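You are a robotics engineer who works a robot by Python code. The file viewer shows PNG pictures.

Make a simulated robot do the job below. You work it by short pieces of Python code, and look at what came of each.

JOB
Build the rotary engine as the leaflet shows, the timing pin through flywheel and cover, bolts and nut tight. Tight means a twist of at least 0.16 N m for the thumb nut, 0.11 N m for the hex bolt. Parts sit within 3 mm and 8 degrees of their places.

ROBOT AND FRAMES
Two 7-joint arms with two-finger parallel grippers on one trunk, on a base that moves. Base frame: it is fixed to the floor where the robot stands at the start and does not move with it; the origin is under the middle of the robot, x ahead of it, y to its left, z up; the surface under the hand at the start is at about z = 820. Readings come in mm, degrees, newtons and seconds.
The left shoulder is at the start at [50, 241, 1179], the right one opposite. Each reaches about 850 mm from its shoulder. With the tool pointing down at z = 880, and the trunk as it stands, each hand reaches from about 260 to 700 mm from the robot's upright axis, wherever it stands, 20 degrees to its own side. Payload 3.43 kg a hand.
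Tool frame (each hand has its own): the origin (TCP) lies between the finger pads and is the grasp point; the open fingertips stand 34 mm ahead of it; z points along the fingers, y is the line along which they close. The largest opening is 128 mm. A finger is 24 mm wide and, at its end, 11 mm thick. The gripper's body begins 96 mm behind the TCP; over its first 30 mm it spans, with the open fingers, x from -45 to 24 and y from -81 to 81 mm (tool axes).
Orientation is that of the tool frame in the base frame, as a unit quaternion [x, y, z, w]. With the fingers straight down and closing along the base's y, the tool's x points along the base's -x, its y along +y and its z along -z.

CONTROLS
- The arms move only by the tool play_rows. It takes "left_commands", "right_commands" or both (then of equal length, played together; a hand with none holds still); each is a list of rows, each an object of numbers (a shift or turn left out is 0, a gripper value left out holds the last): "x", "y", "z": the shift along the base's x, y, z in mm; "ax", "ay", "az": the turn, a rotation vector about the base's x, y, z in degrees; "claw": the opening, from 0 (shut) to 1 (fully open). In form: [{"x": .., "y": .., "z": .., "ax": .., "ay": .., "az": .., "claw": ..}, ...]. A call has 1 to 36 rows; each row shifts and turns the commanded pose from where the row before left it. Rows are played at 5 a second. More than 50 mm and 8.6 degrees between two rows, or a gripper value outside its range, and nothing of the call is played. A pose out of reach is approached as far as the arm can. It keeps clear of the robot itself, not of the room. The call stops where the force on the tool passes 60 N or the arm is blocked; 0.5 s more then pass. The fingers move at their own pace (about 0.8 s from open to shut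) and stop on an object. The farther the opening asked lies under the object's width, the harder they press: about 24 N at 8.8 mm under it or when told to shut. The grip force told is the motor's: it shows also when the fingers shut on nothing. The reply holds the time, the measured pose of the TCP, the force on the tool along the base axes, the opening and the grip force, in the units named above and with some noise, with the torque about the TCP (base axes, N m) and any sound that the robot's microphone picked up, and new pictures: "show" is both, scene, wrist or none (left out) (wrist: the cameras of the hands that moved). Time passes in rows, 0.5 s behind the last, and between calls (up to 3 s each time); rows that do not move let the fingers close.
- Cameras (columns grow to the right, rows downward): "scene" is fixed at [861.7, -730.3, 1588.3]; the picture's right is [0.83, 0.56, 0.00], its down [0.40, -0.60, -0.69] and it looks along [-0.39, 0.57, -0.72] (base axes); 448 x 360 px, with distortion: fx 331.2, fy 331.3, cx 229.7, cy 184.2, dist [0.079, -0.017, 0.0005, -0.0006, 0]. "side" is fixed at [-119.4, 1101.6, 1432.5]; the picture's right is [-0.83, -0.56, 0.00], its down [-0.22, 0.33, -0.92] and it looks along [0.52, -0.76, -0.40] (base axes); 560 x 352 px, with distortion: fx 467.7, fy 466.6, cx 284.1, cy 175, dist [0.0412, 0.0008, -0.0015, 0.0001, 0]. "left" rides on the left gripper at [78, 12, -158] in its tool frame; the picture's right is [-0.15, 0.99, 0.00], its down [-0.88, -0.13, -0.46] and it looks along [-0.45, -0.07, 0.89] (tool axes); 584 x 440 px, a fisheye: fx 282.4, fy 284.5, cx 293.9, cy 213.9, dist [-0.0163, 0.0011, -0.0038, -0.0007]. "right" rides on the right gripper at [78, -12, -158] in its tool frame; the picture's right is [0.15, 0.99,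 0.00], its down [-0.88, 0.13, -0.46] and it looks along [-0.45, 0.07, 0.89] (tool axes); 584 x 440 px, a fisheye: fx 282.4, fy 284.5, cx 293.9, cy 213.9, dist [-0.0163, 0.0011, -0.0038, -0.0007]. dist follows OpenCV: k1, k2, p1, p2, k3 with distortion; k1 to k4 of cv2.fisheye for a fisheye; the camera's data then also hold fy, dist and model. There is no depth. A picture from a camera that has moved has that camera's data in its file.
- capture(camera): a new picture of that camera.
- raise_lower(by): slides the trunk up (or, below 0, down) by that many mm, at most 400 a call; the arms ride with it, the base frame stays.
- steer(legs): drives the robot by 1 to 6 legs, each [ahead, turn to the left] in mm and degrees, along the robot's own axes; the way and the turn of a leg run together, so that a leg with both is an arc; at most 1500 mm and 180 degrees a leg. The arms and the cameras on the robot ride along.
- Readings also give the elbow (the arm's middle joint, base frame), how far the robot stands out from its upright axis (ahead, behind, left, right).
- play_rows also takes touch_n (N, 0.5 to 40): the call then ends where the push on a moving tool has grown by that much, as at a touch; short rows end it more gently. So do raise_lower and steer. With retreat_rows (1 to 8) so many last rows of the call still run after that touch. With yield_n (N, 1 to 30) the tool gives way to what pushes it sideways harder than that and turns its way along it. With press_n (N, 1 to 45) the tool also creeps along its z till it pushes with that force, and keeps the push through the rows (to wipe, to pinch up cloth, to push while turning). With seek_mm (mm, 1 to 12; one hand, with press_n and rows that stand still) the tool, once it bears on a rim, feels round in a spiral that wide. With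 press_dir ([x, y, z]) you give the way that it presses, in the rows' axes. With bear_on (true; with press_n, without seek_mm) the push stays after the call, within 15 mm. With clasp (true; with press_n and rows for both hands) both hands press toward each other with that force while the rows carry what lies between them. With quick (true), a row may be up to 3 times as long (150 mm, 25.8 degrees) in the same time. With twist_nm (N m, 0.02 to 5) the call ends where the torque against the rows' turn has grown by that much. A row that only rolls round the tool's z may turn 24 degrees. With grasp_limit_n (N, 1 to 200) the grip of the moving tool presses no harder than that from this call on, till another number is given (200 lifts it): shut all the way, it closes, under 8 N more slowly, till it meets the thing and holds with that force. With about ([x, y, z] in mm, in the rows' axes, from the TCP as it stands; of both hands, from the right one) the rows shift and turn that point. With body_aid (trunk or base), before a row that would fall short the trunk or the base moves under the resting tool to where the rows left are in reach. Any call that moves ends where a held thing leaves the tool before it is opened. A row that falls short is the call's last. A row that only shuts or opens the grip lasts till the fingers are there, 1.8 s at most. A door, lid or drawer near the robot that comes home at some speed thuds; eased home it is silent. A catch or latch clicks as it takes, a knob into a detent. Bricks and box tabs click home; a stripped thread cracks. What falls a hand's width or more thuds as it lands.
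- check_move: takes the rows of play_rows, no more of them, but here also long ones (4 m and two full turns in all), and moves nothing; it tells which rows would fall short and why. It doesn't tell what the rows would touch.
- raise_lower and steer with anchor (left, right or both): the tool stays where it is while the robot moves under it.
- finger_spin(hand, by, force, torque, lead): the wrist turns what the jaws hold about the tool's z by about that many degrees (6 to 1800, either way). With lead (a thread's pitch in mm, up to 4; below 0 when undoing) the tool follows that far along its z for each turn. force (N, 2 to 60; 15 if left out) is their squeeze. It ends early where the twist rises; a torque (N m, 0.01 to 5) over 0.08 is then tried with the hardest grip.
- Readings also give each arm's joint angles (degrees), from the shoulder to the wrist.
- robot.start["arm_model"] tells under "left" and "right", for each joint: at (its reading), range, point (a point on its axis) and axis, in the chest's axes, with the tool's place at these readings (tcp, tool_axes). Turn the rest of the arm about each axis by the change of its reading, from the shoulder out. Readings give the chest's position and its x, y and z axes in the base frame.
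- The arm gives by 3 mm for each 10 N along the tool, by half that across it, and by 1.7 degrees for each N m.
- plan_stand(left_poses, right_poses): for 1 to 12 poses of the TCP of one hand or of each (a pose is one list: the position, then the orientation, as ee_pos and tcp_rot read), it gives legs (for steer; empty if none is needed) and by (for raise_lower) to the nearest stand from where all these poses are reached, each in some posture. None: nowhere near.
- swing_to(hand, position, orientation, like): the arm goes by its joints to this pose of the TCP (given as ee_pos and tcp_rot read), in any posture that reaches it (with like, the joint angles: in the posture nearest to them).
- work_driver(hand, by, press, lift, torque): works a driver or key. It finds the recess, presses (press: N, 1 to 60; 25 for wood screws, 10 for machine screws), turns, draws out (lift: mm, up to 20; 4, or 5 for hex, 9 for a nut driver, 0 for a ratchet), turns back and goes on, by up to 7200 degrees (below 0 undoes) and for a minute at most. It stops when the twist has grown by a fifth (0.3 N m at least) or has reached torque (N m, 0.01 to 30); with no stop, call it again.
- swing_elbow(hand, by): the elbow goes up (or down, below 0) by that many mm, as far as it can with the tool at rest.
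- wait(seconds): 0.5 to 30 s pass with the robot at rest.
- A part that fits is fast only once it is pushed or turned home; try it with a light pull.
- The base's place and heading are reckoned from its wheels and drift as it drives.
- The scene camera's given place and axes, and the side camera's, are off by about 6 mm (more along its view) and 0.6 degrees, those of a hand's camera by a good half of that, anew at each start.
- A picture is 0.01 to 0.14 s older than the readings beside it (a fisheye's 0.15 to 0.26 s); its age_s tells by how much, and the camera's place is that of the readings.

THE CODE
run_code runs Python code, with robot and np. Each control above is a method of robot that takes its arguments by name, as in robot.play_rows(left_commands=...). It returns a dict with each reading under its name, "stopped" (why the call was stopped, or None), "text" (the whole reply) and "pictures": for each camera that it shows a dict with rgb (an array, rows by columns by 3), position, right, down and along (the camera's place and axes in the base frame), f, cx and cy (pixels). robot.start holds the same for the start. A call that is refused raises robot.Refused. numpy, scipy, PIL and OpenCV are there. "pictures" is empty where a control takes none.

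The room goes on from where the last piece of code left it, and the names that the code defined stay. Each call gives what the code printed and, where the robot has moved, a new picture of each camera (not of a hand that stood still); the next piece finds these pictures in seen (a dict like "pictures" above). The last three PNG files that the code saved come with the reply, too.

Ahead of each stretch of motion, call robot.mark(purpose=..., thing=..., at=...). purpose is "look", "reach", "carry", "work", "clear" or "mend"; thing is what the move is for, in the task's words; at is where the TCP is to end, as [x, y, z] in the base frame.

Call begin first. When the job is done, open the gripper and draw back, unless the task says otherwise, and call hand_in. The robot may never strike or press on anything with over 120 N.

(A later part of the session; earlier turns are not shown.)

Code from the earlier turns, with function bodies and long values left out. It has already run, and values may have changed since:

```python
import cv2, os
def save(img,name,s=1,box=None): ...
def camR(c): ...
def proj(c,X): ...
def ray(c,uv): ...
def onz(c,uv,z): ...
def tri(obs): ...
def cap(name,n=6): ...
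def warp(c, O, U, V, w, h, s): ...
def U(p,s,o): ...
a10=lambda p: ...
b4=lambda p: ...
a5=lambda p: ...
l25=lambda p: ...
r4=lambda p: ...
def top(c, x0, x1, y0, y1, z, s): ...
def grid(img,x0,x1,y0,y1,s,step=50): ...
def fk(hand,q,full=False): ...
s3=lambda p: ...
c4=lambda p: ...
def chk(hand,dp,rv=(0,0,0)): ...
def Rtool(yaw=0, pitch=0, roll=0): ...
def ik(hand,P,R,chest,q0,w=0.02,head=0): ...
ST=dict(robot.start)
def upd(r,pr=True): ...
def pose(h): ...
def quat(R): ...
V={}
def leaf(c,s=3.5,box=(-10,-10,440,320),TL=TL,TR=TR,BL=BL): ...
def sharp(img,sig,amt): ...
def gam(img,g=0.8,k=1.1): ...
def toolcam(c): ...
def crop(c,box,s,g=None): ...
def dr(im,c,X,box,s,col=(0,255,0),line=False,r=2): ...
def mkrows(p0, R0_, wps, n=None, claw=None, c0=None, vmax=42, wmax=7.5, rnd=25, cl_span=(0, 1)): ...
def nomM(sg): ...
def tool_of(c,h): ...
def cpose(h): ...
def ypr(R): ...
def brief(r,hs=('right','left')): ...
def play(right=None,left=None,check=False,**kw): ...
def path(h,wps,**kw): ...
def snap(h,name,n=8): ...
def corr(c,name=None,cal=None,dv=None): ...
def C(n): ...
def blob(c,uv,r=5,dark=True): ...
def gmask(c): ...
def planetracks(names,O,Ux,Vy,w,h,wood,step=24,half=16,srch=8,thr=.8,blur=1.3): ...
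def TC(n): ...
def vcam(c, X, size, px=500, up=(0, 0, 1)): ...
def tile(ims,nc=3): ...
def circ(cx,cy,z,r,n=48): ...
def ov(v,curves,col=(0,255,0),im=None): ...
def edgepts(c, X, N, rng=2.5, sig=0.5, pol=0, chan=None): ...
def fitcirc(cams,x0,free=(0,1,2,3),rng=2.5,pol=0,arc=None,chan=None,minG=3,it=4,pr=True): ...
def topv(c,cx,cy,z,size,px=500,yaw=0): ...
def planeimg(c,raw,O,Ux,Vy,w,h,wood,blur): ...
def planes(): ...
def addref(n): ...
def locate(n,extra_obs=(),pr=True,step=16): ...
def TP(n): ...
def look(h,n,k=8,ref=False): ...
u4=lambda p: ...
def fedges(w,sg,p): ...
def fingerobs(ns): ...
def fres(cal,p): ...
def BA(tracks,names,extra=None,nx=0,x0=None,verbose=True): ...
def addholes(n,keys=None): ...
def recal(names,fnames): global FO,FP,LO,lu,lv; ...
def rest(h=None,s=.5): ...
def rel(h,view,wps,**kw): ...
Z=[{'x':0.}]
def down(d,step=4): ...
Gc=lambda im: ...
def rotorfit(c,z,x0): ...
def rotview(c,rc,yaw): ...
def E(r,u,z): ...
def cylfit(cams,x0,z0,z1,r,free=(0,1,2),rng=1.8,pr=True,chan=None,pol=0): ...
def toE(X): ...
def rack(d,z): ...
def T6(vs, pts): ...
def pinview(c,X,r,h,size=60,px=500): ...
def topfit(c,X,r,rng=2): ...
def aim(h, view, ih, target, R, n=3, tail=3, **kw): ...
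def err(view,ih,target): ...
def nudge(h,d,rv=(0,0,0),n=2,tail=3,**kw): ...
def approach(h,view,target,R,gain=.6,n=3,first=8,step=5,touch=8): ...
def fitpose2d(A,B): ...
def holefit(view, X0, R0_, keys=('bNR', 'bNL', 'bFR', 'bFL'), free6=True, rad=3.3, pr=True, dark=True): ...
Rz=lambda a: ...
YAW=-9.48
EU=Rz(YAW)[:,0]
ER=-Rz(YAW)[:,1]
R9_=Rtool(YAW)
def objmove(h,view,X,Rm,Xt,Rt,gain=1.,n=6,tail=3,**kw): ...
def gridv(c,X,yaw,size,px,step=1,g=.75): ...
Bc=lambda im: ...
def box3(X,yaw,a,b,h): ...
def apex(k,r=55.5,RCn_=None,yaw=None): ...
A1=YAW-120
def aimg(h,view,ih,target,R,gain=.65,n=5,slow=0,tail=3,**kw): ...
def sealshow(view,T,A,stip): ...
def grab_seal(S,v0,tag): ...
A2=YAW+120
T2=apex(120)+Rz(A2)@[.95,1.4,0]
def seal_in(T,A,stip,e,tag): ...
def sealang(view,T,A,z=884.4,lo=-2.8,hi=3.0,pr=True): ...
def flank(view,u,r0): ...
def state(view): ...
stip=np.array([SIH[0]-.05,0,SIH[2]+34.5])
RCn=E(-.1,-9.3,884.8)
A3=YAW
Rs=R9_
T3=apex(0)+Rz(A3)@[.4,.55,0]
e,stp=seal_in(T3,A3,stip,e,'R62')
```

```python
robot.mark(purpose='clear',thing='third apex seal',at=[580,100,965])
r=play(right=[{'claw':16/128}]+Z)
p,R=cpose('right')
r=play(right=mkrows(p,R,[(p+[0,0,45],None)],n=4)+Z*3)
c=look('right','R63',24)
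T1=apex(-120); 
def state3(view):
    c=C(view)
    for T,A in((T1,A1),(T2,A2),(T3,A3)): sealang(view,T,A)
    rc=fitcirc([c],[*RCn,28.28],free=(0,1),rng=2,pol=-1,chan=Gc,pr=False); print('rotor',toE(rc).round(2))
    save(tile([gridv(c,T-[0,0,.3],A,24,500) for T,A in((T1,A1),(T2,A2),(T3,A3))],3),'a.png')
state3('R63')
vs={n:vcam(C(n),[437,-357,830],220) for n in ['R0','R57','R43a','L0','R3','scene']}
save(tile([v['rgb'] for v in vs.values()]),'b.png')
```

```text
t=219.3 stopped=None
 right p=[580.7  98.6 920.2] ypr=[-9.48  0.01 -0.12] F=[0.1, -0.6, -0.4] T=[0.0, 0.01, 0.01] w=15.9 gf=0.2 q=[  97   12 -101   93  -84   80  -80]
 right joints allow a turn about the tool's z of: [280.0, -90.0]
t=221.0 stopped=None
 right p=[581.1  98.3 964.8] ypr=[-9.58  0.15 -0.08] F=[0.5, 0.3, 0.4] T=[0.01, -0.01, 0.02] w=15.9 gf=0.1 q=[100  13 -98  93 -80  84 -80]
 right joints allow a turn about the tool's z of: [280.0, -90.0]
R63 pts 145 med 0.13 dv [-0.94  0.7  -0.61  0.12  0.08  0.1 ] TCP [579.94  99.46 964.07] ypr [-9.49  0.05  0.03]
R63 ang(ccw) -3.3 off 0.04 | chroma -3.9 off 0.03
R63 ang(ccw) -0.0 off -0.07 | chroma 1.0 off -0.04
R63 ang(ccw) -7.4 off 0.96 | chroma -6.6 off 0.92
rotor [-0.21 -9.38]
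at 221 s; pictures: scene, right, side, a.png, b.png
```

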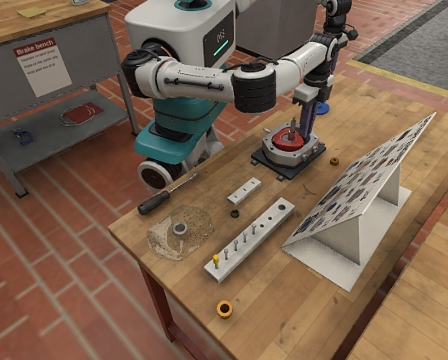

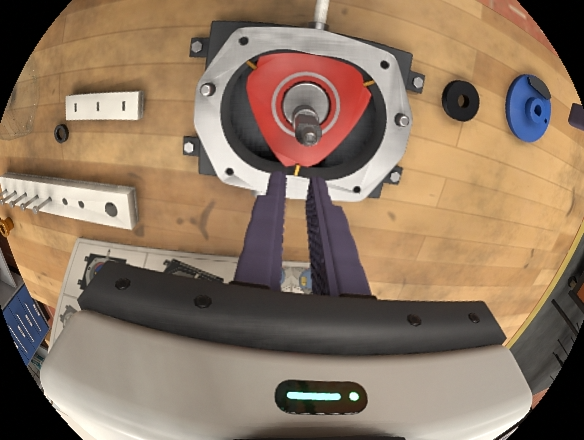

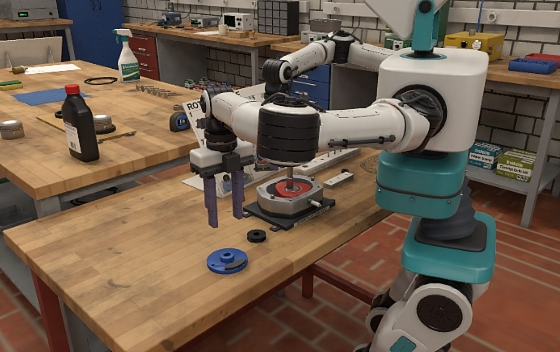

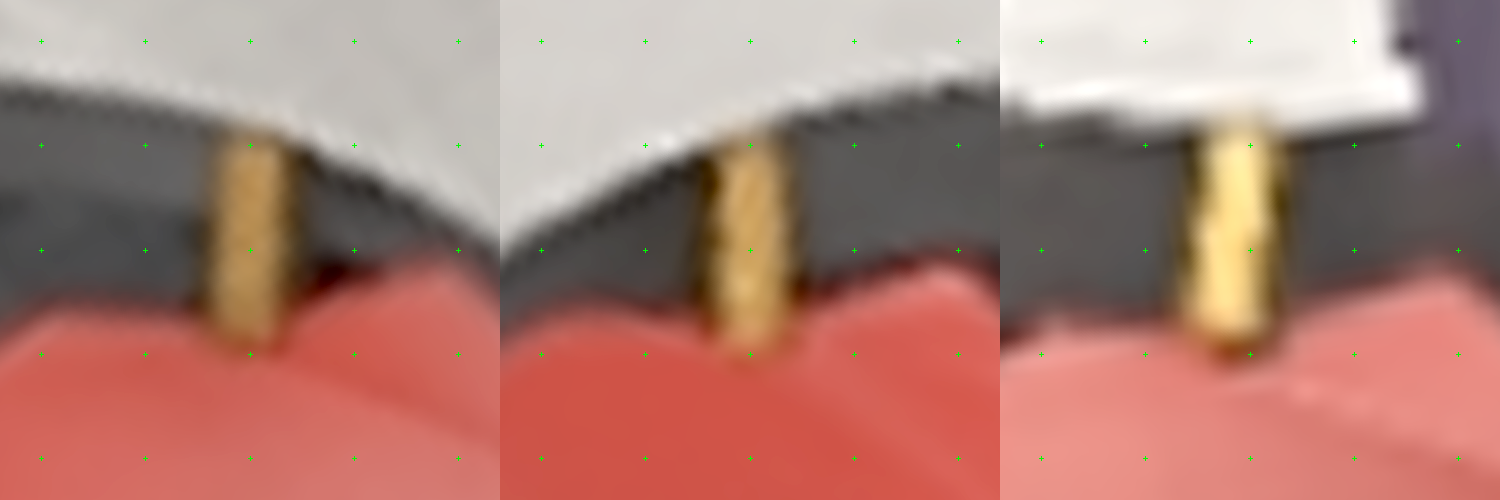

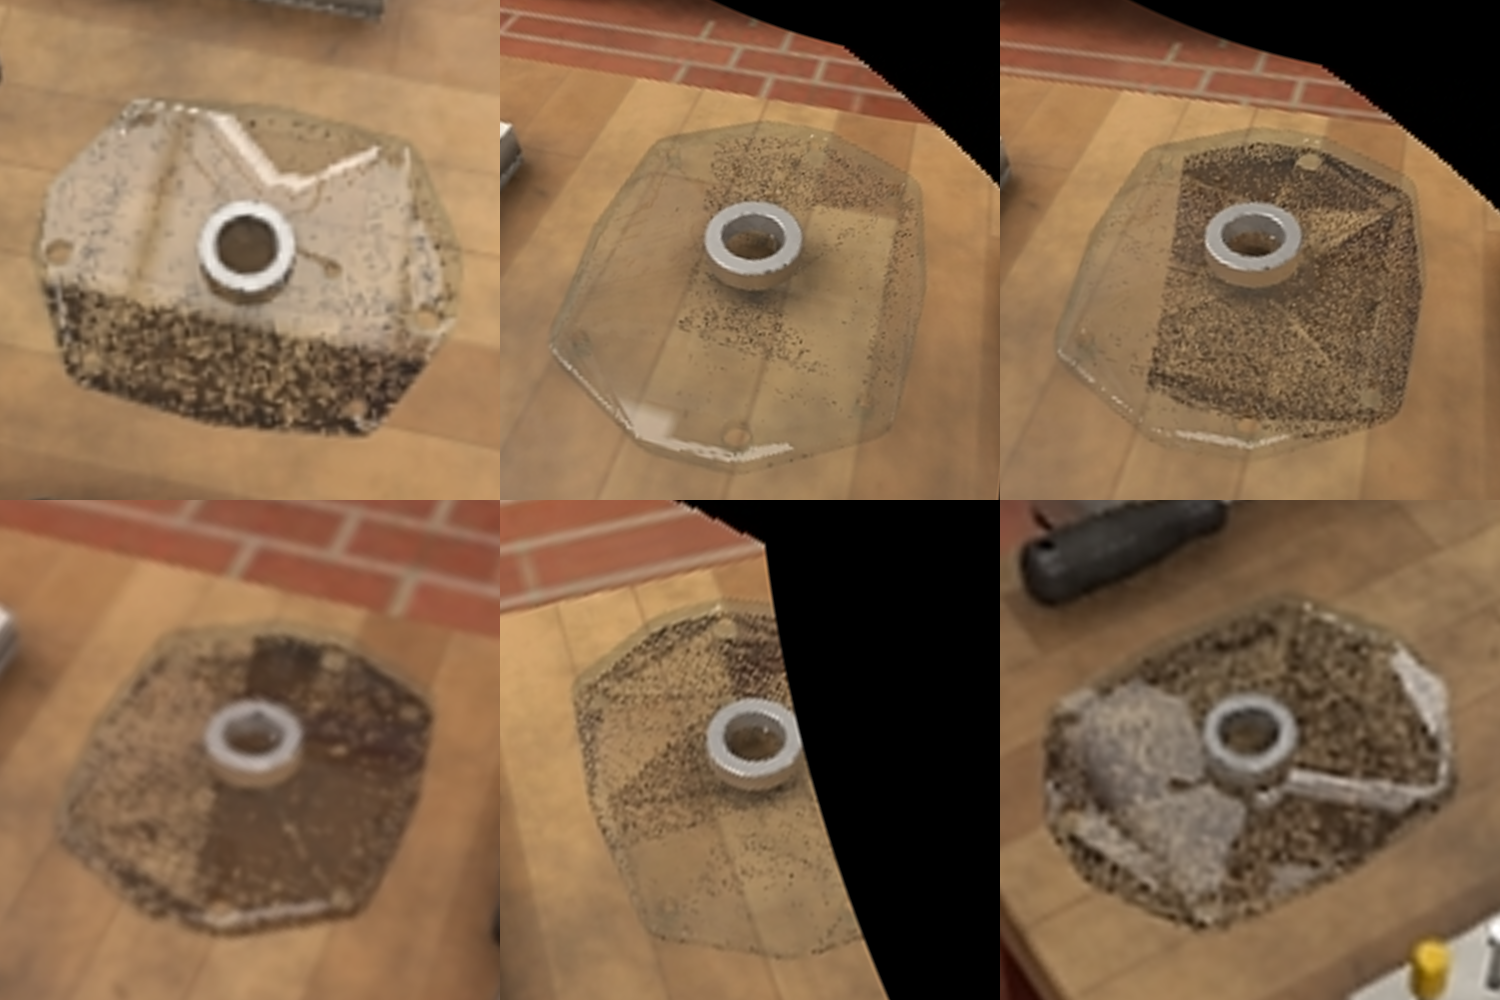

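```python
def sealang2(view,T,A,lo=-3.0,hi=4.2,z=884.5,pr=True):
    c=C(view); d=dict(c); d['rgb']=c['f32']; s=10
    im=topv(d,T[0],T[1],z,16,160,A); res=[]
    for ch in (im[...,1],):
        js=np.arange(int(79.5-hi*s),int(79.5-lo*s)); x=-(np.arange(160)-79.5)/s; y=(79.5-js)/s
        x0=x[45:115][ch[js,45:115].mean(0).argmax()]
        for it in range(3):
            m=np.abs(x-x0)<3.0; xs=[]
            for j in js:
                row=ch[j,m]; bg=max(row[:4].mean(),row[-4:].mean()); w=np.clip(row-bg-.15*(row.max()-bg),0,.6*(row.max()-bg))+1e-6; xs.append((w*x[m]).sum()/w.sum())
            pf=np.polyfit(y,xs,1); x0=pf[1]
        res=[np.degrees(np.arctan(pf[0])),pf[1],np.std(xs-np.polyval(pf,y))]
    if pr: print(view,'ang %.1f off %.2f rms %.2f'%tuple(res))
    return res
for n in ['R55','R59','R60','R61','R62','R63']: sealang2(n,T1,A1,-2.6,3.8)
for n in ['R55','R59','R60','R61','R62','R63']: sealang2(n,T2,A2,-2.6,3.8)
sealang2('R63',T3,A3); sealang2('R63',T3,A3,-2.5,5)
u=proj(C('R63'),T3); x0,y0=int(u[0])-10,int(u[1])-10
save(cv2.resize(V['R63']['rgb'][y0:y0+21,x0:x0+21],None,fx=36,fy=36,interpolation=cv2.INTER_NEAREST),'a.png')
print(np.round(V['R63']['f32'][y0+2:y0+19,x0+5:x0+16,1]).astype(int))
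print(proj(C('R63'),np.array([T3+EU*k for k in(-5,5)]))-[x0+5,y0+2])
```

```text
R55 ang -6.4 off 0.38 rms 0.05
R59 ang -4.9 off 0.18 rms 0.06
R60 ang -3.5 off 0.08 rms 0.11
R61 ang -4.2 off 0.15 rms 0.05
R62 ang -3.7 off 0.20 rms 0.03
R63 ang -3.1 off 0.09 rms 0.05
R55 ang 3.4 off -0.04 rms 0.06
R59 ang 1.1 off -0.02 rms 0.11
R60 ang 1.7 off -0.22 rms 0.05
R61 ang -1.6 off -0.15 rms 0.08
R62 ang 0.7 off -0.14 rms 0.08
R63 ang -0.6 off -0.09 rms 0.06
R63 ang -6.4 off 0.95 rms 0.04
R63 ang -6.0 off 0.96 rms 0.05
[[109 113 107  99  96  93  94  96  99 103 105]
 [104 102 105 110 116 100  94  94  96 100 102]
 [102 100  98  99 103 103 106 105 100  99 100]
 [103 103 103 103 102  80  67  59  58  80  92]
 [103 101 101  99  92  58  56  57  54  74  84]
 [ 97  87  79  70  60  56 115 149 135 100  78]
 [ 45  44  44  46  50  51 131 188 186 138  74]
 [ 40  40  41  45  49  66 147 200 195 126  68]
 [ 45  44  45  46  49  82 158 202 189  96  56]
 [ 48  46  46  45  48 106 169 200 180  67  45]
 [ 50  47  46  43  55 162 200 202 173  66  48]
 [ 48  48  45  38  53 180 208 182 121  57  50]
 [ 46  47  44  47  78 191 213 166  76  50  51]
 [ 42  42  40  59 113 199 214 156  52  47  51]
 [ 46  45  43  62 120 197 204 144  45  44  49]
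 [175 174 171 159 142 167 153 104  41  43  46]
 [223 223 221 210 189 193 183 162 135 129 120]]
[[ 6.635  3.491]
 [ 4.909 14.281]]
at 221 s; pictures: a.png
```

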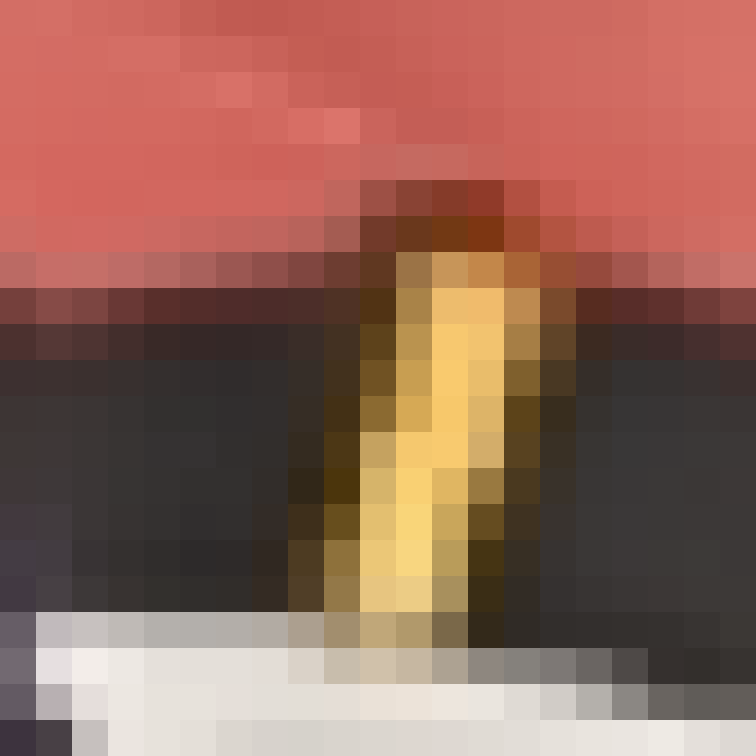

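```python
robot.mark(purpose='mend',thing='rotor (straighten the seals)',at=E(.5,0,901).tolist())
p,R=TP('R63')
rows=[{'z':-4.,'claw':108/128},{'z':-6.},{'z':-6.}]+mkrows(p-[0,0,16],R,[(E(.5,0,936),R9_)],n=5)+down(12,4)
r=play(right=rows+Z*3,check=True)
c=look('right','R64',12); p,R=TP('R64'); print(toE(p))
r=approach('right','R64',E(.5,-.3,901),R9_,gain=.65,first=4,step=4,touch=5)
c=look('right','R65',12); p,R=TP('R65'); f=toE(p+R@[0,0,25]); print(f, np.round(flank('R65',-12+f[1],49),2),np.round(flank('R65',-12+f[1],-49),2))
```

```text
t=223.9 stopped=None
 right p=[534.  106.4 925.6] ypr=[-9.46  0.23 -0.18] F=[-0.5, 0.1, 0.3] T=[0.0, 0.0, -0.04] w=107.9 gf=0.0 q=[  97   11 -100  100  -84   81  -71]
 right joints allow a turn about the tool's z of: [270.0, -100.0]
R64 pts 100 med 0.14 dv [-0.06  0.55 -0.1   0.09  0.08  0.02] TCP [533.69 107.17 925.37] ypr [-9.44  0.13 -0.11]
[-0.41   0.215]
t=226.3 stopped=None
 right p=[532.2 105.3 901.4] ypr=[-9.43 -0.3   0.16] F=[0.0, 0.3, 0.3] T=[-0.01, -0.04, 0.02] w=107.9 gf=0.0 q=[  95   11 -102  100  -87   78  -71]
 right joints allow a turn about the tool's z of: [240.0, -100.0]
R65 pts 78 med 0.17 dv [ 0.11  0.66 -1.32  0.   -0.02  0.01] TCP [532.37 105.95 900.14] ypr [-9.42 -0.27  0.17]
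[ 0.936 -1.009] [ 48.65 -18.77] [-48.72  17.59]
at 226 s; pictures: scene, right, side
```

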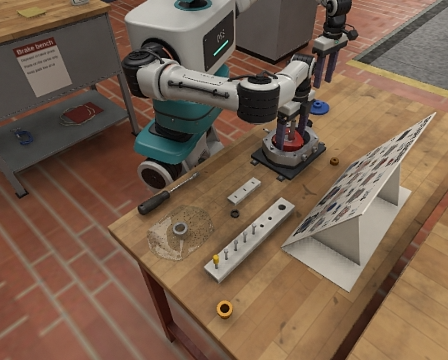

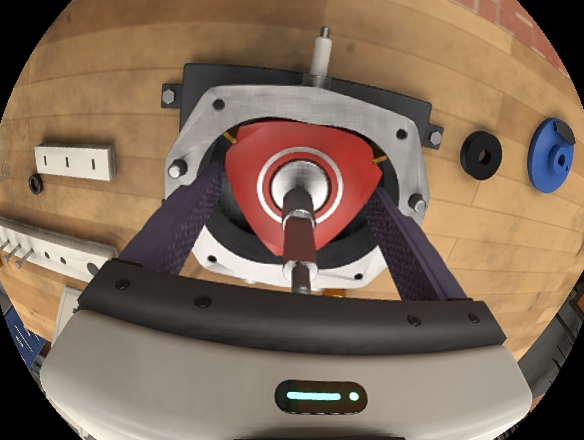

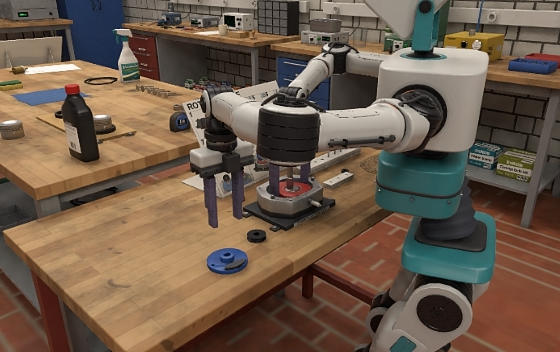

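```python
r=nudge('right',-.65*ER)
c=look('right','R66',12); p,R=TP('R66'); f=toE(p+R@[0,0,25]); print(f)
if -.5<f[0]<.6:
    r=play(right=[{'claw':0.}]+Z*3,grasp_limit_n=7)
    c=look('right','R67',16); p,R=TP('R67'); print(toE(p)); state3('R67'); sealang2('R67',T1,A1,-2.6,3.8); sealang2('R67',T2,A2,-2.6,3.8)
```

```text
t=227.4 stopped=None
 right p=[534.5 105.2 900.6] ypr=[-9.51 -0.14  0.26] F=[-0.2, -0.8, 0.2] T=[0.02, 0.04, 0.0] w=107.9 gf=0.0 q=[  95   11 -102  100  -87   78  -71]
 right joints allow a turn about the tool's z of: [240.0, -100.0]
R66 pts 76 med 0.16 dv [-0.51  0.58 -0.92 -0.03  0.1   0.09] TCP [533.69 105.79 899.51] ypr [-9.42 -0.24  0.22]
[0.852 0.335]
at 227 s; pictures: scene, side
```

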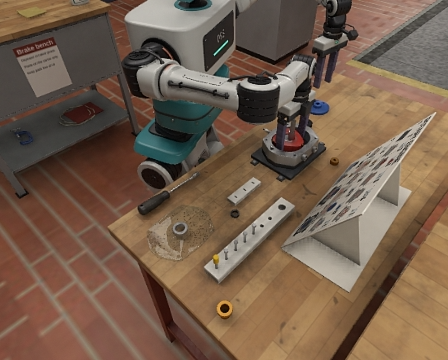

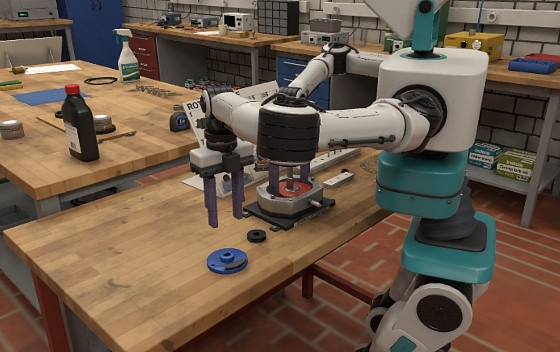

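```python
d=-.6*ER
r=play(right=[{'x':d[0],'y':d[1]},{'x':0.},{'x':0.},{'claw':0.}]+Z*3,grasp_limit_n=7)
c=look('right','R67',16); p,R=TP('R67'); print(toE(p)); state3('R67'); sealang2('R67',T1,A1,-2.6,3.8); sealang2('R67',T2,A2,-2.6,3.8)
```

```text
t=229.9 stopped=None
 right p=[534.6 105.6 900.7] ypr=[-9.52 -0.13  0.31] F=[0.1, 0.7, -0.5] T=[0.06, -0.01, -0.01] w=96.1 gf=6.7 q=[  95   11 -102  100  -87   78  -71]
 right joints allow a turn about the tool's z of: [240.0, -100.0]
R67 pts 79 med 0.16 dv [-0.65  0.66 -0.96 -0.04  0.07  0.09] TCP [533.75 106.25 899.62] ypr [-9.43 -0.2   0.26]
[0.487 0.43 ]
R67 ang(ccw) -1.3 off 0.68 | chroma -0.4 off 0.65
R67 ang(ccw) 1.0 off 0.02 | chroma 0.8 off -0.01
R67 ang(ccw) -9.5 off 2.18 | chroma -30.1 off 2.89
rotor [ 0.22 -9.44]
R67 ang -0.9 off 0.74 rms 0.04
R67 ang 0.4 off -0.03 rms 0.07
at 230 s; pictures: scene, right, side, a.png
```

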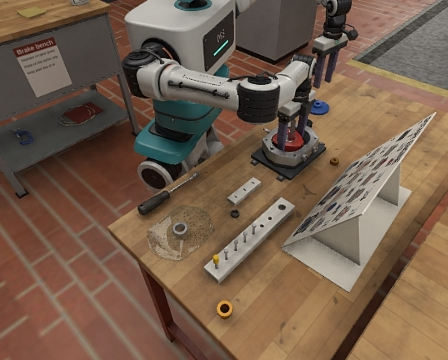

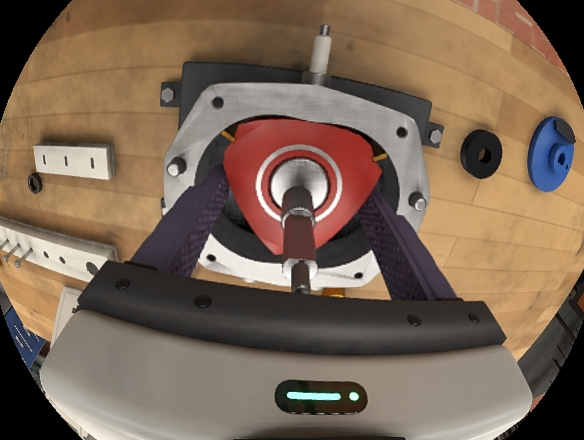

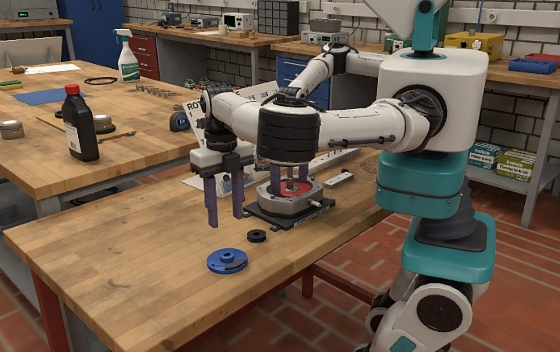

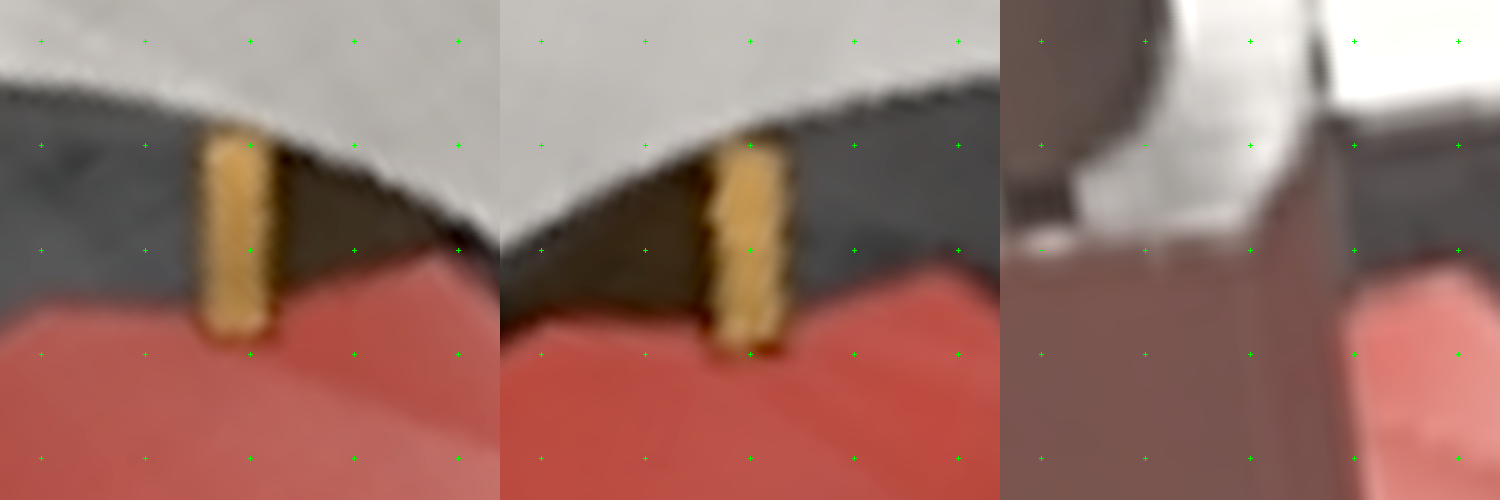

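```python
r=nudge('right',[0,0,0],rv=(0,0,-.6),n=3)
c=look('right','R68',16); state3('R68'); sealang2('R68',T1,A1,-2.6,3.8); sealang2('R68',T2,A2,-2.6,3.8)
robot.mark(purpose='clear',thing='rotor',at=E(45,0,1012).tolist())
r=play(right=[{'claw':107/128}],grasp_limit_n=200)
p,R=cpose('right')
rows=mkrows(p,R,[(p+[0,0,20],None)],n=3)+mkrows(p+[0,0,20],R,[(p+[0,0,45],None),(E(0,42,950),R9_)],n=5,rnd=14)
r=play(right=rows+Z*3,check=True)
c=look('right','R69',24); state3('R69'); sealang2('R69',T1,A1,-2.6,3.8); sealang2('R69',T2,A2,-2.6,3.8); sealang2('R69',T3,A3);
```

```text
t=231.2 stopped=None
 right p=[535.  105.8 900.1] ypr=[-9.98 -0.1   0.26] F=[2.1, -2.9, -0.2] T=[-0.03, -0.04, -0.01] w=96.1 gf=6.3 q=[  95   11 -102  100  -87   78  -70]
 right joints allow a turn about the tool's z of: [240.0, -100.0]
R68 pts 81 med 0.17 dv [-0.96  0.63 -0.36 -0.01  0.08  0.05] TCP [533.77 106.47 899.64] ypr [-9.93 -0.18  0.23]
R68 ang(ccw) 0.5 off 0.28 | chroma 1.2 off 0.28
R68 ang(ccw) 2.4 off -0.07 | chroma 2.1 off -0.06
R68 ang(ccw) -2.2 off 1.10 | chroma -21.4 off 3.37
rotor [-0.06 -9.45]
R68 ang 0.9 off 0.33 rms 0.05
R68 ang 2.3 off -0.10 rms 0.09
t=232.0 stopped=None
 right p=[532.5 106.1 901.2] ypr=[-10.    -0.11   0.22] F=[-0.1, -0.5, 0.9] T=[-0.04, 0.02, 0.02] w=107.1 gf=0.1 q=[  95   10 -102  100  -87   78  -70]
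 right joints allow a turn about the tool's z of: [240.0, -100.0]
t=234.3 stopped=None
 right p=[577.1 101.7 949.2] ypr=[-9.51  0.13 -0.23] F=[1.4, 0.3, 1.0] T=[-0.01, -0.01, 0.0] w=107.1 gf=0.0 q=[ 99  12 -99  93 -82  83 -79]
 right joints allow a turn about the tool's z of: [280.0, -90.0]
R69 pts 108 med 0.12 dv [-1.47  0.21 -0.15  0.08  0.08  0.08] TCP [575.4  102.24 948.97] ypr [-9.43  0.04 -0.16]
R69 ang(ccw) 2.2 off 0.14 | chroma 1.3 off 0.10
R69 ang(ccw) 3.7 off -0.08 | chroma 2.3 off -0.08
R69 ang(ccw) -6.3 off 1.00 | chroma -6.0 off 0.99
rotor [-0.24 -9.5 ]
R69 ang 2.3 off 0.15 rms 0.07
R69 ang 3.0 off -0.15 rms 0.08
R69 ang -6.4 off 1.01 rms 0.04
at 234 s; pictures: scene, right, side, a.png
```

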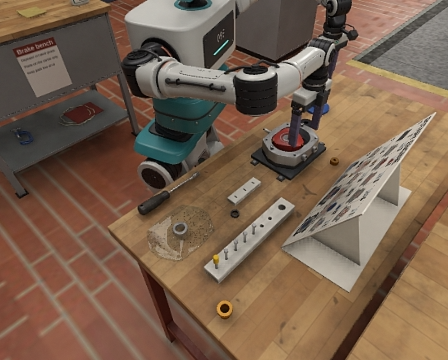

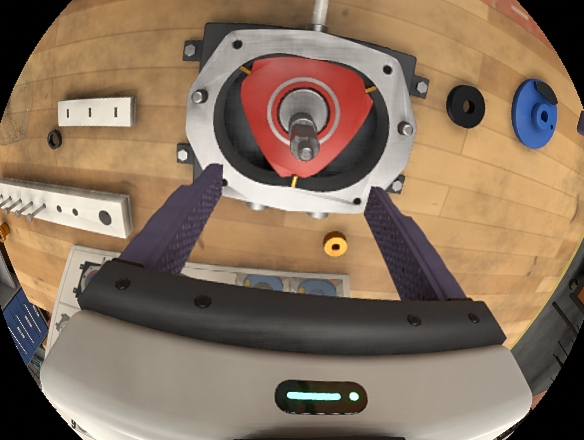

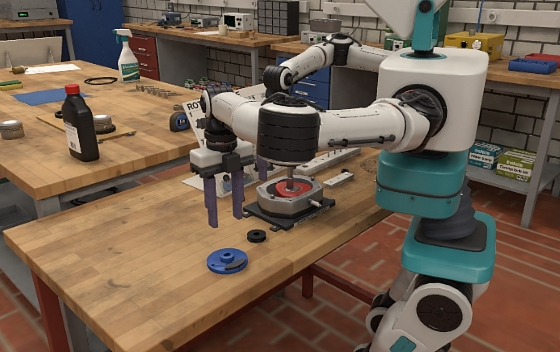

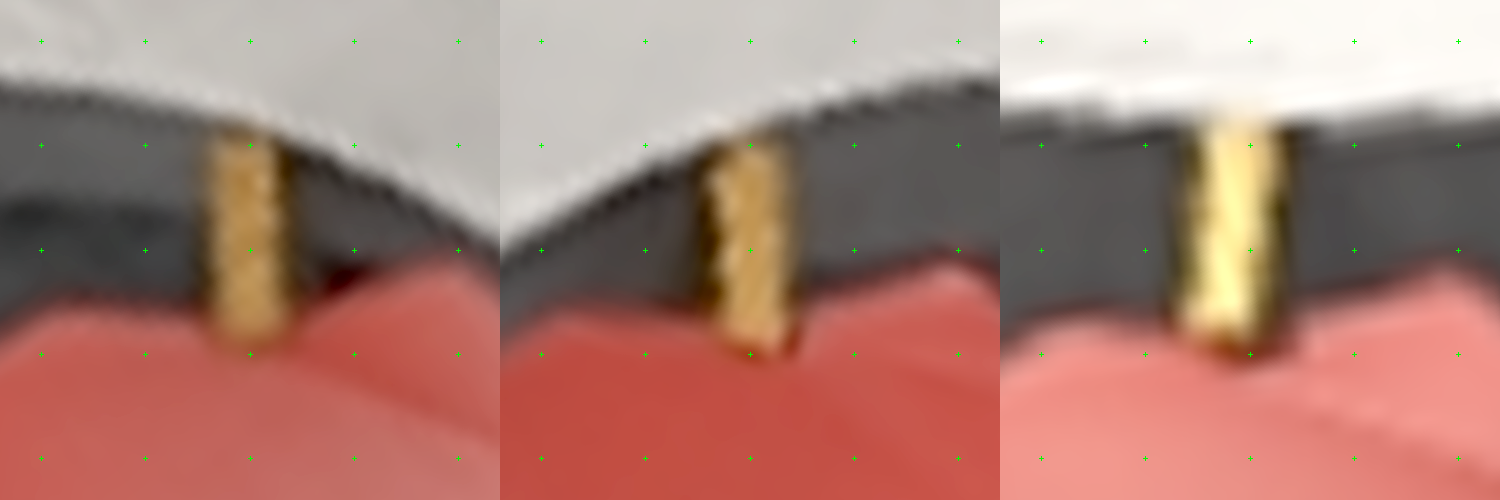

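```python
robot.mark(purpose='mend',thing='third apex seal (bring its slot to it)',at=E(.3,0,901).tolist())
p,R=TP('R69'); R180=Rtool(YAW-180)
rows=mkrows(p,R,[(E(0,0,945),Rtool(YAW-22))],n=5)
rows+=[{'az':-a} for a in(14,22,22,22,22,22,20,14)]+down(20,5)
r=play(right=rows+Z*3,check=True)
c=look('right','R70',12); p,R=TP('R70'); print(toE(p))
r=approach('right','R70',E(.2,0,901),R180,gain=.65,first=4,step=4,touch=5)
c=look('right','R71',16); p,R=TP('R71'); f=toE(p+R@[0,0,25]); print(f, np.round(flank('R71',-12+f[1],49),2),np.round(flank('R71',-12+f[1],-49),2))
def state4(view):
    c=C(view)
    sealang2(view,T1,A1,-2.6,3.8); sealang2(view,T2,A2,-2.6,3.8); sealang2(view,T3,A3)
    rc=fitcirc([c],[*RCn,28.28],free=(0,1),rng=2,pol=-1,chan=Gc,pr=False); print('rotor',toE(rc).round(2))
    save(tile([gridv(c,T-[0,0,.3],A,24,500) for T,A in((T1,A1),(T2,A2),(T3,A3))],3),'a.png')
state4('R71')
```

```text
t=238.4 stopped=None
 right p=[531.9 105.9 924.1] ypr=[170.36  -0.15  -0.17] F=[0.2, 0.2, 0.2] T=[0.01, 0.0, 0.0] w=107.1 gf=0.1 q=[ 107    8 -110  100  -76   70  108]
 right joints allow a turn about the tool's z of: [90.0, -280.0]
R70 pts 117 med 0.13 dv [ 1.42  0.13  0.49 -0.06 -0.03 -0.01] TCP [533.37 105.87 924.51] ypr [170.35  -0.19  -0.12]
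[0.922 0.117]
t=240.6 stopped=None
 right p=[534.2 106.  902.7] ypr=[170.35  -0.07  -0.03] F=[0.8, 0.1, 0.2] T=[0.0, 0.02, 0.0] w=107.1 gf=0.0 q=[ 105    7 -113  100  -78   67  108]
 right joints allow a turn about the tool's z of: [80.0, -280.0]
R71 pts 86 med 0.21 dv [-0.35  0.3  -1.62  0.02 -0.1  -0.02] TCP [534.09 106.33 900.95] ypr [170.32  -0.17  -0.06]
[0.328 0.825] [ 48.03 -17.28] [-47.97  20.37]
R71 ang 0.0 off -0.09 rms 0.02
R71 ang 0.1 off 0.32 rms 0.04
R71 ang -5.7 off 0.68 rms 0.04
rotor [  0.06 -10.02]
at 241 s; pictures: scene, right, side, a.png
```

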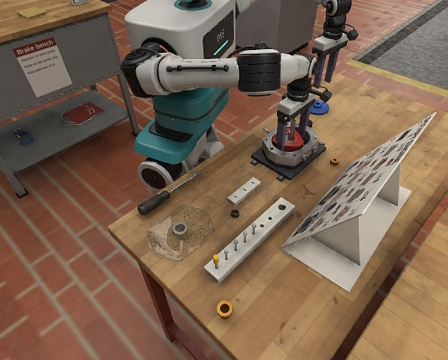

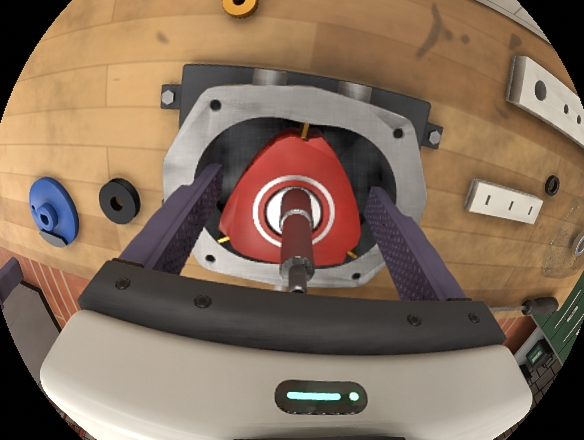

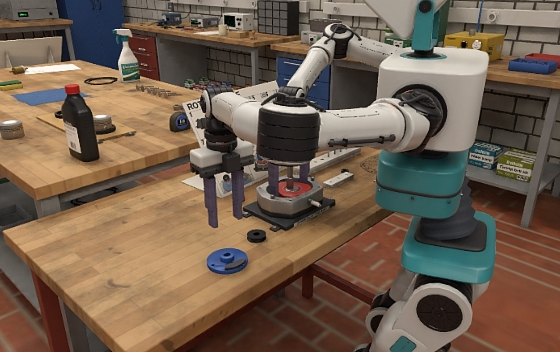

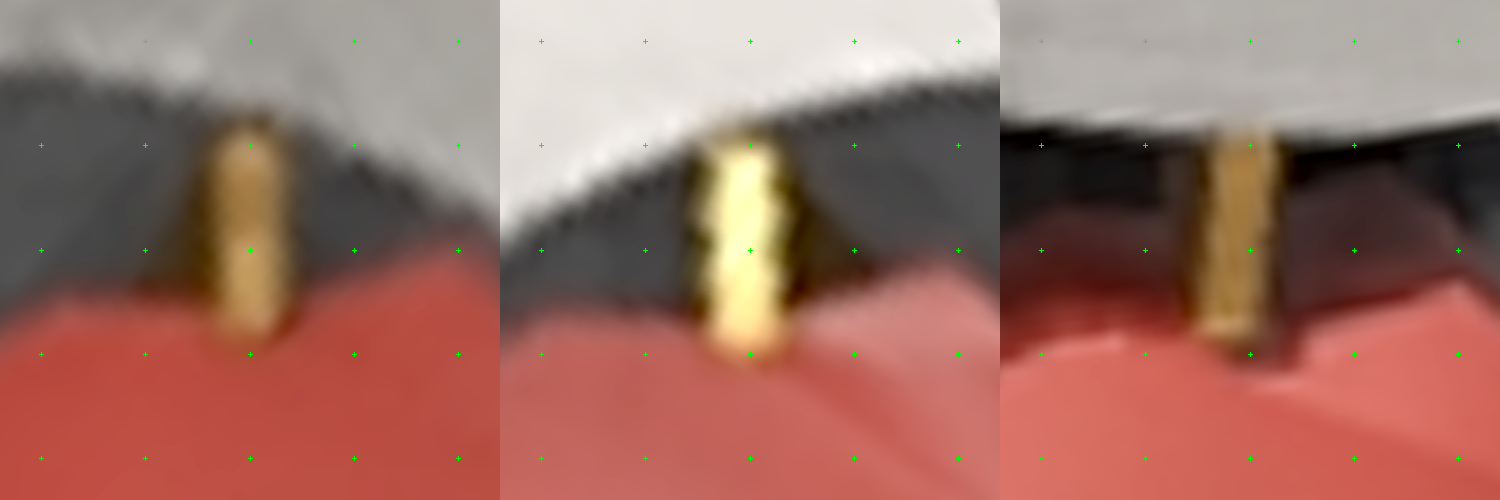

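```python
r=play(right=[{'claw':0.}]+Z*3,grasp_limit_n=7)
c=look('right','R72',16); p,R=TP('R72'); print(toE(p)); state4('R72')
```

```text
t=242.6 stopped=None
 right p=[534.2 105.7 902.7] ypr=[170.36  -0.07   0.01] F=[-0.6, -0.4, 0.5] T=[0.01, -0.02, -0.02] w=95.7 gf=7.0 q=[ 105    7 -113  100  -78   67  108]
 right joints allow a turn about the tool's z of: [80.0, -280.0]
R72 pts 78 med 0.21 dv [-0.25  0.39 -1.55  0.06 -0.07  0.  ] TCP [534.1  106.28 901.06] ypr [170.36  -0.13  -0.06]
[0.401 0.771]
R72 ang 0.8 off -0.05 rms 0.05
R72 ang -0.4 off 0.16 rms 0.03
R72 ang -5.9 off 0.72 rms 0.05
rotor [ 0.04 -9.98]
at 243 s; pictures: scene, right, side, a.png
```

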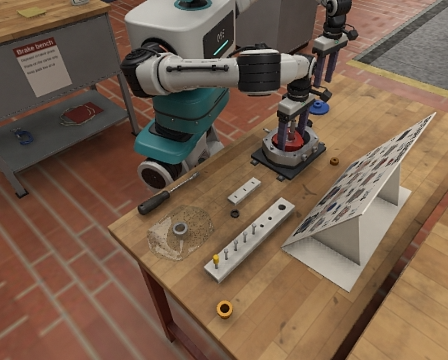

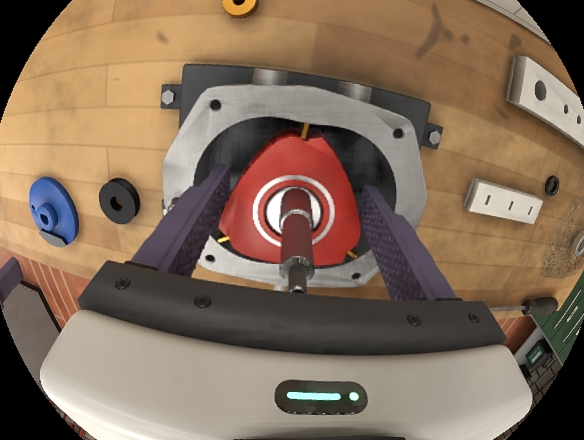

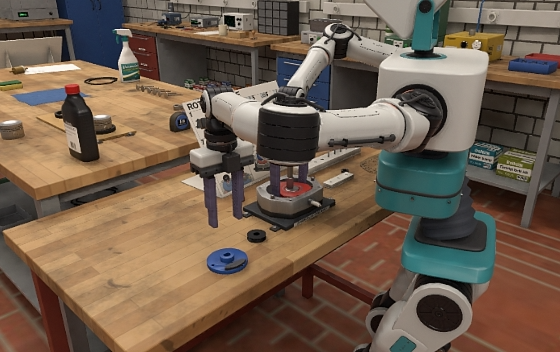

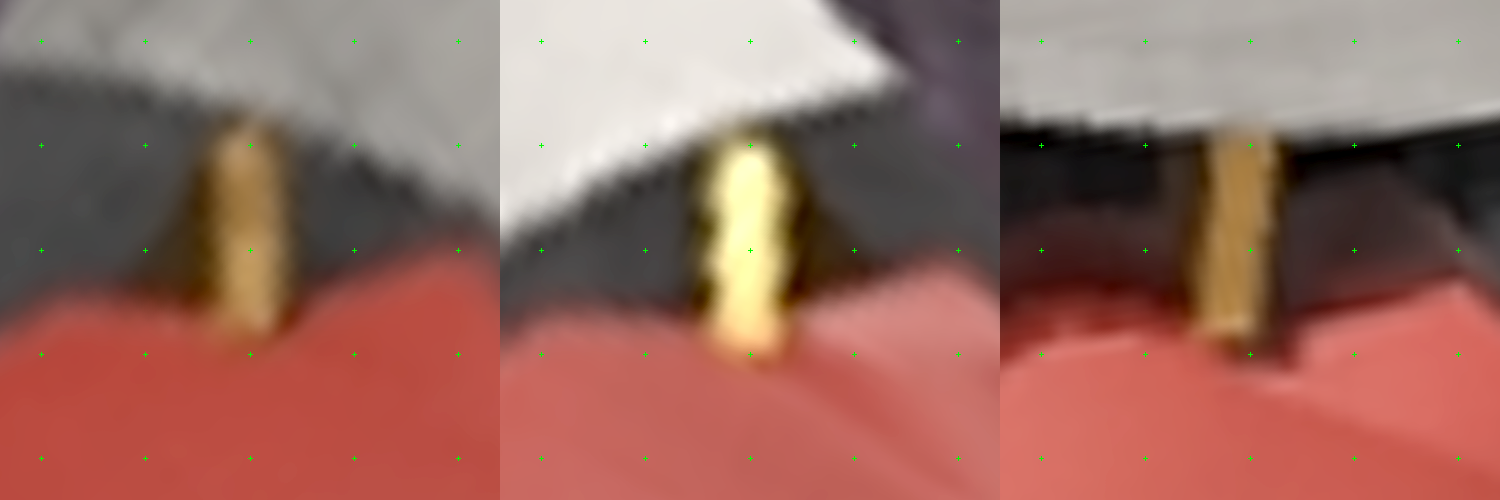

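```python
import inspect
look('right','R73')
state4('R73')
print(TP('R73')[0], ypr(TP('R73')[1]))
print({k:ST[k] for k in ST if 'right' in k})
save(gam(V['R73']['rgb']) if 'rgb' in V['R73'] else None,'b.png')
```

```text
R73 pts 78 med 0.22 dv [-0.25  0.39 -1.54  0.06 -0.07  0.  ] TCP [534.1  106.28 901.07] ypr [170.36  -0.13  -0.06]
R73 ang 0.7 off -0.06 rms 0.05
R73 ang -0.4 off 0.16 rms 0.03
R73 ang -5.9 off 0.72 rms 0.05
rotor [ 0.05 -9.99]
[534.102 106.279 901.065] [170.361  -0.131  -0.062]
{'right_ee_pos': [534.4, 105.6, 902.0], 'right_tcp_rot': [0.996, -0.086, 0.001, -0.001], 'right_wrist_force': [-0.6, -0.4, 0.5], 'right_wrist_torque': [0.01, -0.02, -0.02], 'right_grip_width': 95.7, 'right_grasp_force': 7.0, 'right_joint angles': [105.3, 7.3, -112.8, 99.8, -77.7, 67.4, 108.0], 'right_elbow': [552.2, -175.4, 1245.7], "right joints allow a turn about the tool's z of": [80.0, -280.0], 'right_mean force': [-0.05, -0.01, -0.03], 'stopped in row 14 (right hand)': "the force on the tool changed by as much as was asked; the commanded pose now lies on the row's line, as far along as the tool got", 'stopped in row 9 (right hand)': 'the force on the tool passed its limit at 83 N (the readings are from after the stop); the commanded pose is now the measured one', 'stopped in row 12 (right hand)': "the force on the tool changed by as much as was asked; the commanded pose now lies on the row's line, as far along as the tool got", 'stopped in row 10 (right hand)': "the force on the tool changed by as much as was asked; the commanded pose now lies on the row's line, as far along as the tool got", 'stopped in row 11 (right hand)': "the force on the tool changed by as much as was asked; the commanded pose now lies on the row's line, as far along as the tool got", 'stopped in row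 17 (right hand)': "the force on the tool changed by as much as was asked; the commanded pose now lies on the row's line, as far along as the tool got"}
at 243 s; pictures: a.png, b.png
```

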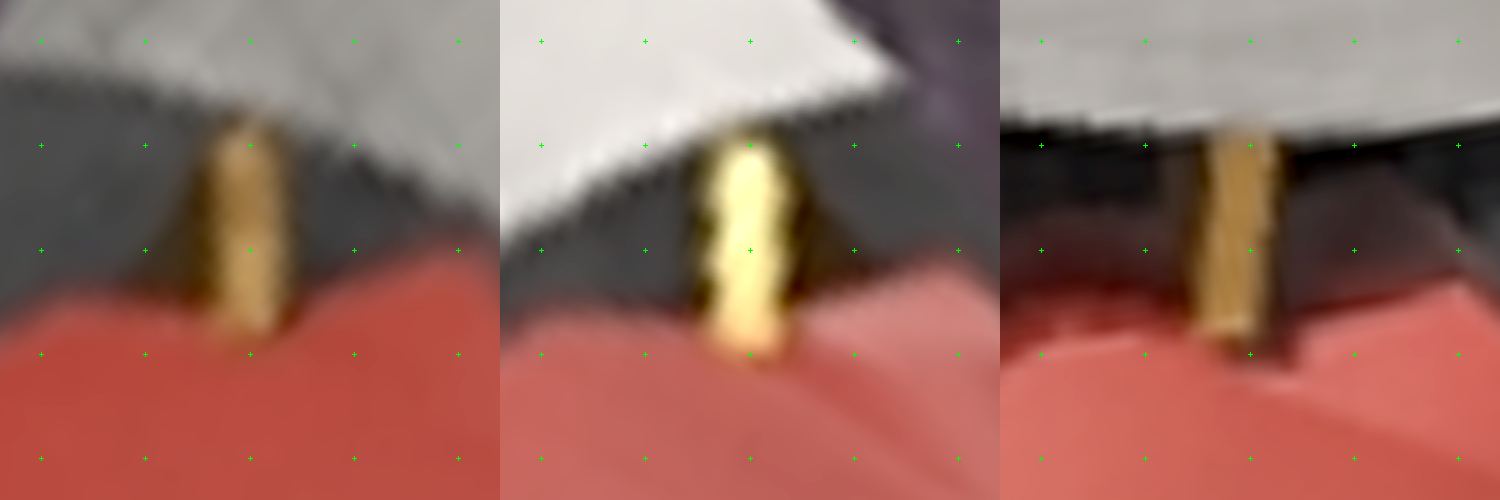

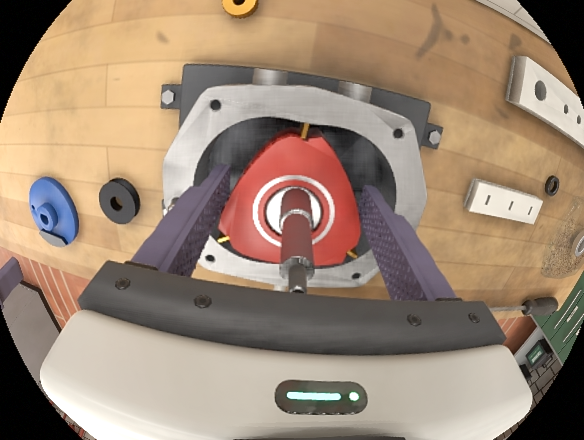

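```python
robot.mark(purpose='mend',thing='third apex seal into its slot (turn the rotor a little)',at=[534.2,106.8,901])
nudge('right',-0.5*ER,rv=(0,0,1.4),n=3)
look('right','R74'); state4('R74')
```

```text
t=243.9 stopped=None
 right p=[534.7 105.4 901. ] ypr=[171.81  -0.16  -0.14] F=[0.2, 1.5, 0.5] T=[-0.03, 0.0, -0.08] w=95.7 gf=6.9 q=[ 105    7 -113  100  -78   68  106]
 right joints allow a turn about the tool's z of: [90.0, -280.0]
R74 pts 86 med 0.14 dv [-0.21  1.28  0.08 -0.11  0.03  0.04] TCP [534.45 106.37 901.08] ypr [171.85  -0.14  -0.03]
R74 ang -0.1 off 0.50 rms 0.03
R74 ang -2.2 off 0.64 rms 0.03
R74 ang -5.8 off 0.69 rms 0.04
rotor [ 0.23 -9.93]
at 244 s; pictures: scene, side, a.png
```

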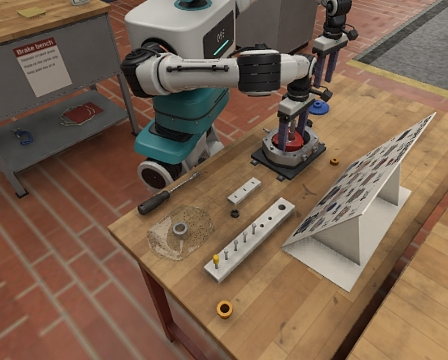

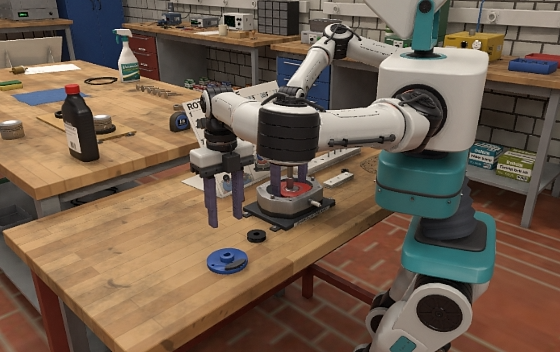

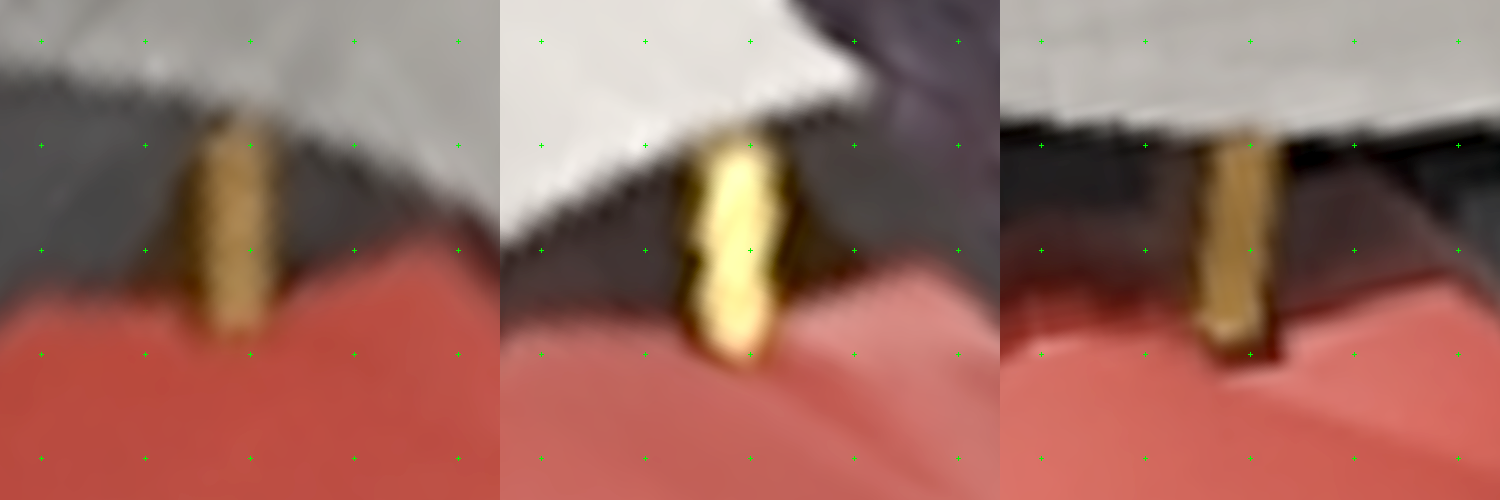

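```python
ims=[]
for v in ('R73','R74'):
    c=C(v); d=dict(c); d['rgb']=c['f32']
    X=T3-[0,0,.3]-4*np.array([np.cos(np.radians(A3)),np.sin(np.radians(A3)),0])
    im=topv(d,X[0],X[1],X[2],12,600,A3); im=np.clip(im,0,255).astype(np.uint8); im=gam(im,.7,1.1)
    for a in range(-5,6):
        for b in range(-5,6): cv2.circle(im,(300+50*a,300+50*b),1,(0,255,0),-1)
    ims.append(im)
save(tile(ims,2),'a.png')
print(C('R74')['position'],T3,A3)
```

```text
[ 612.201  108.482 1056.684] [579.481  99.766 884.8  ] -9.48
at 244 s; pictures: a.png
```

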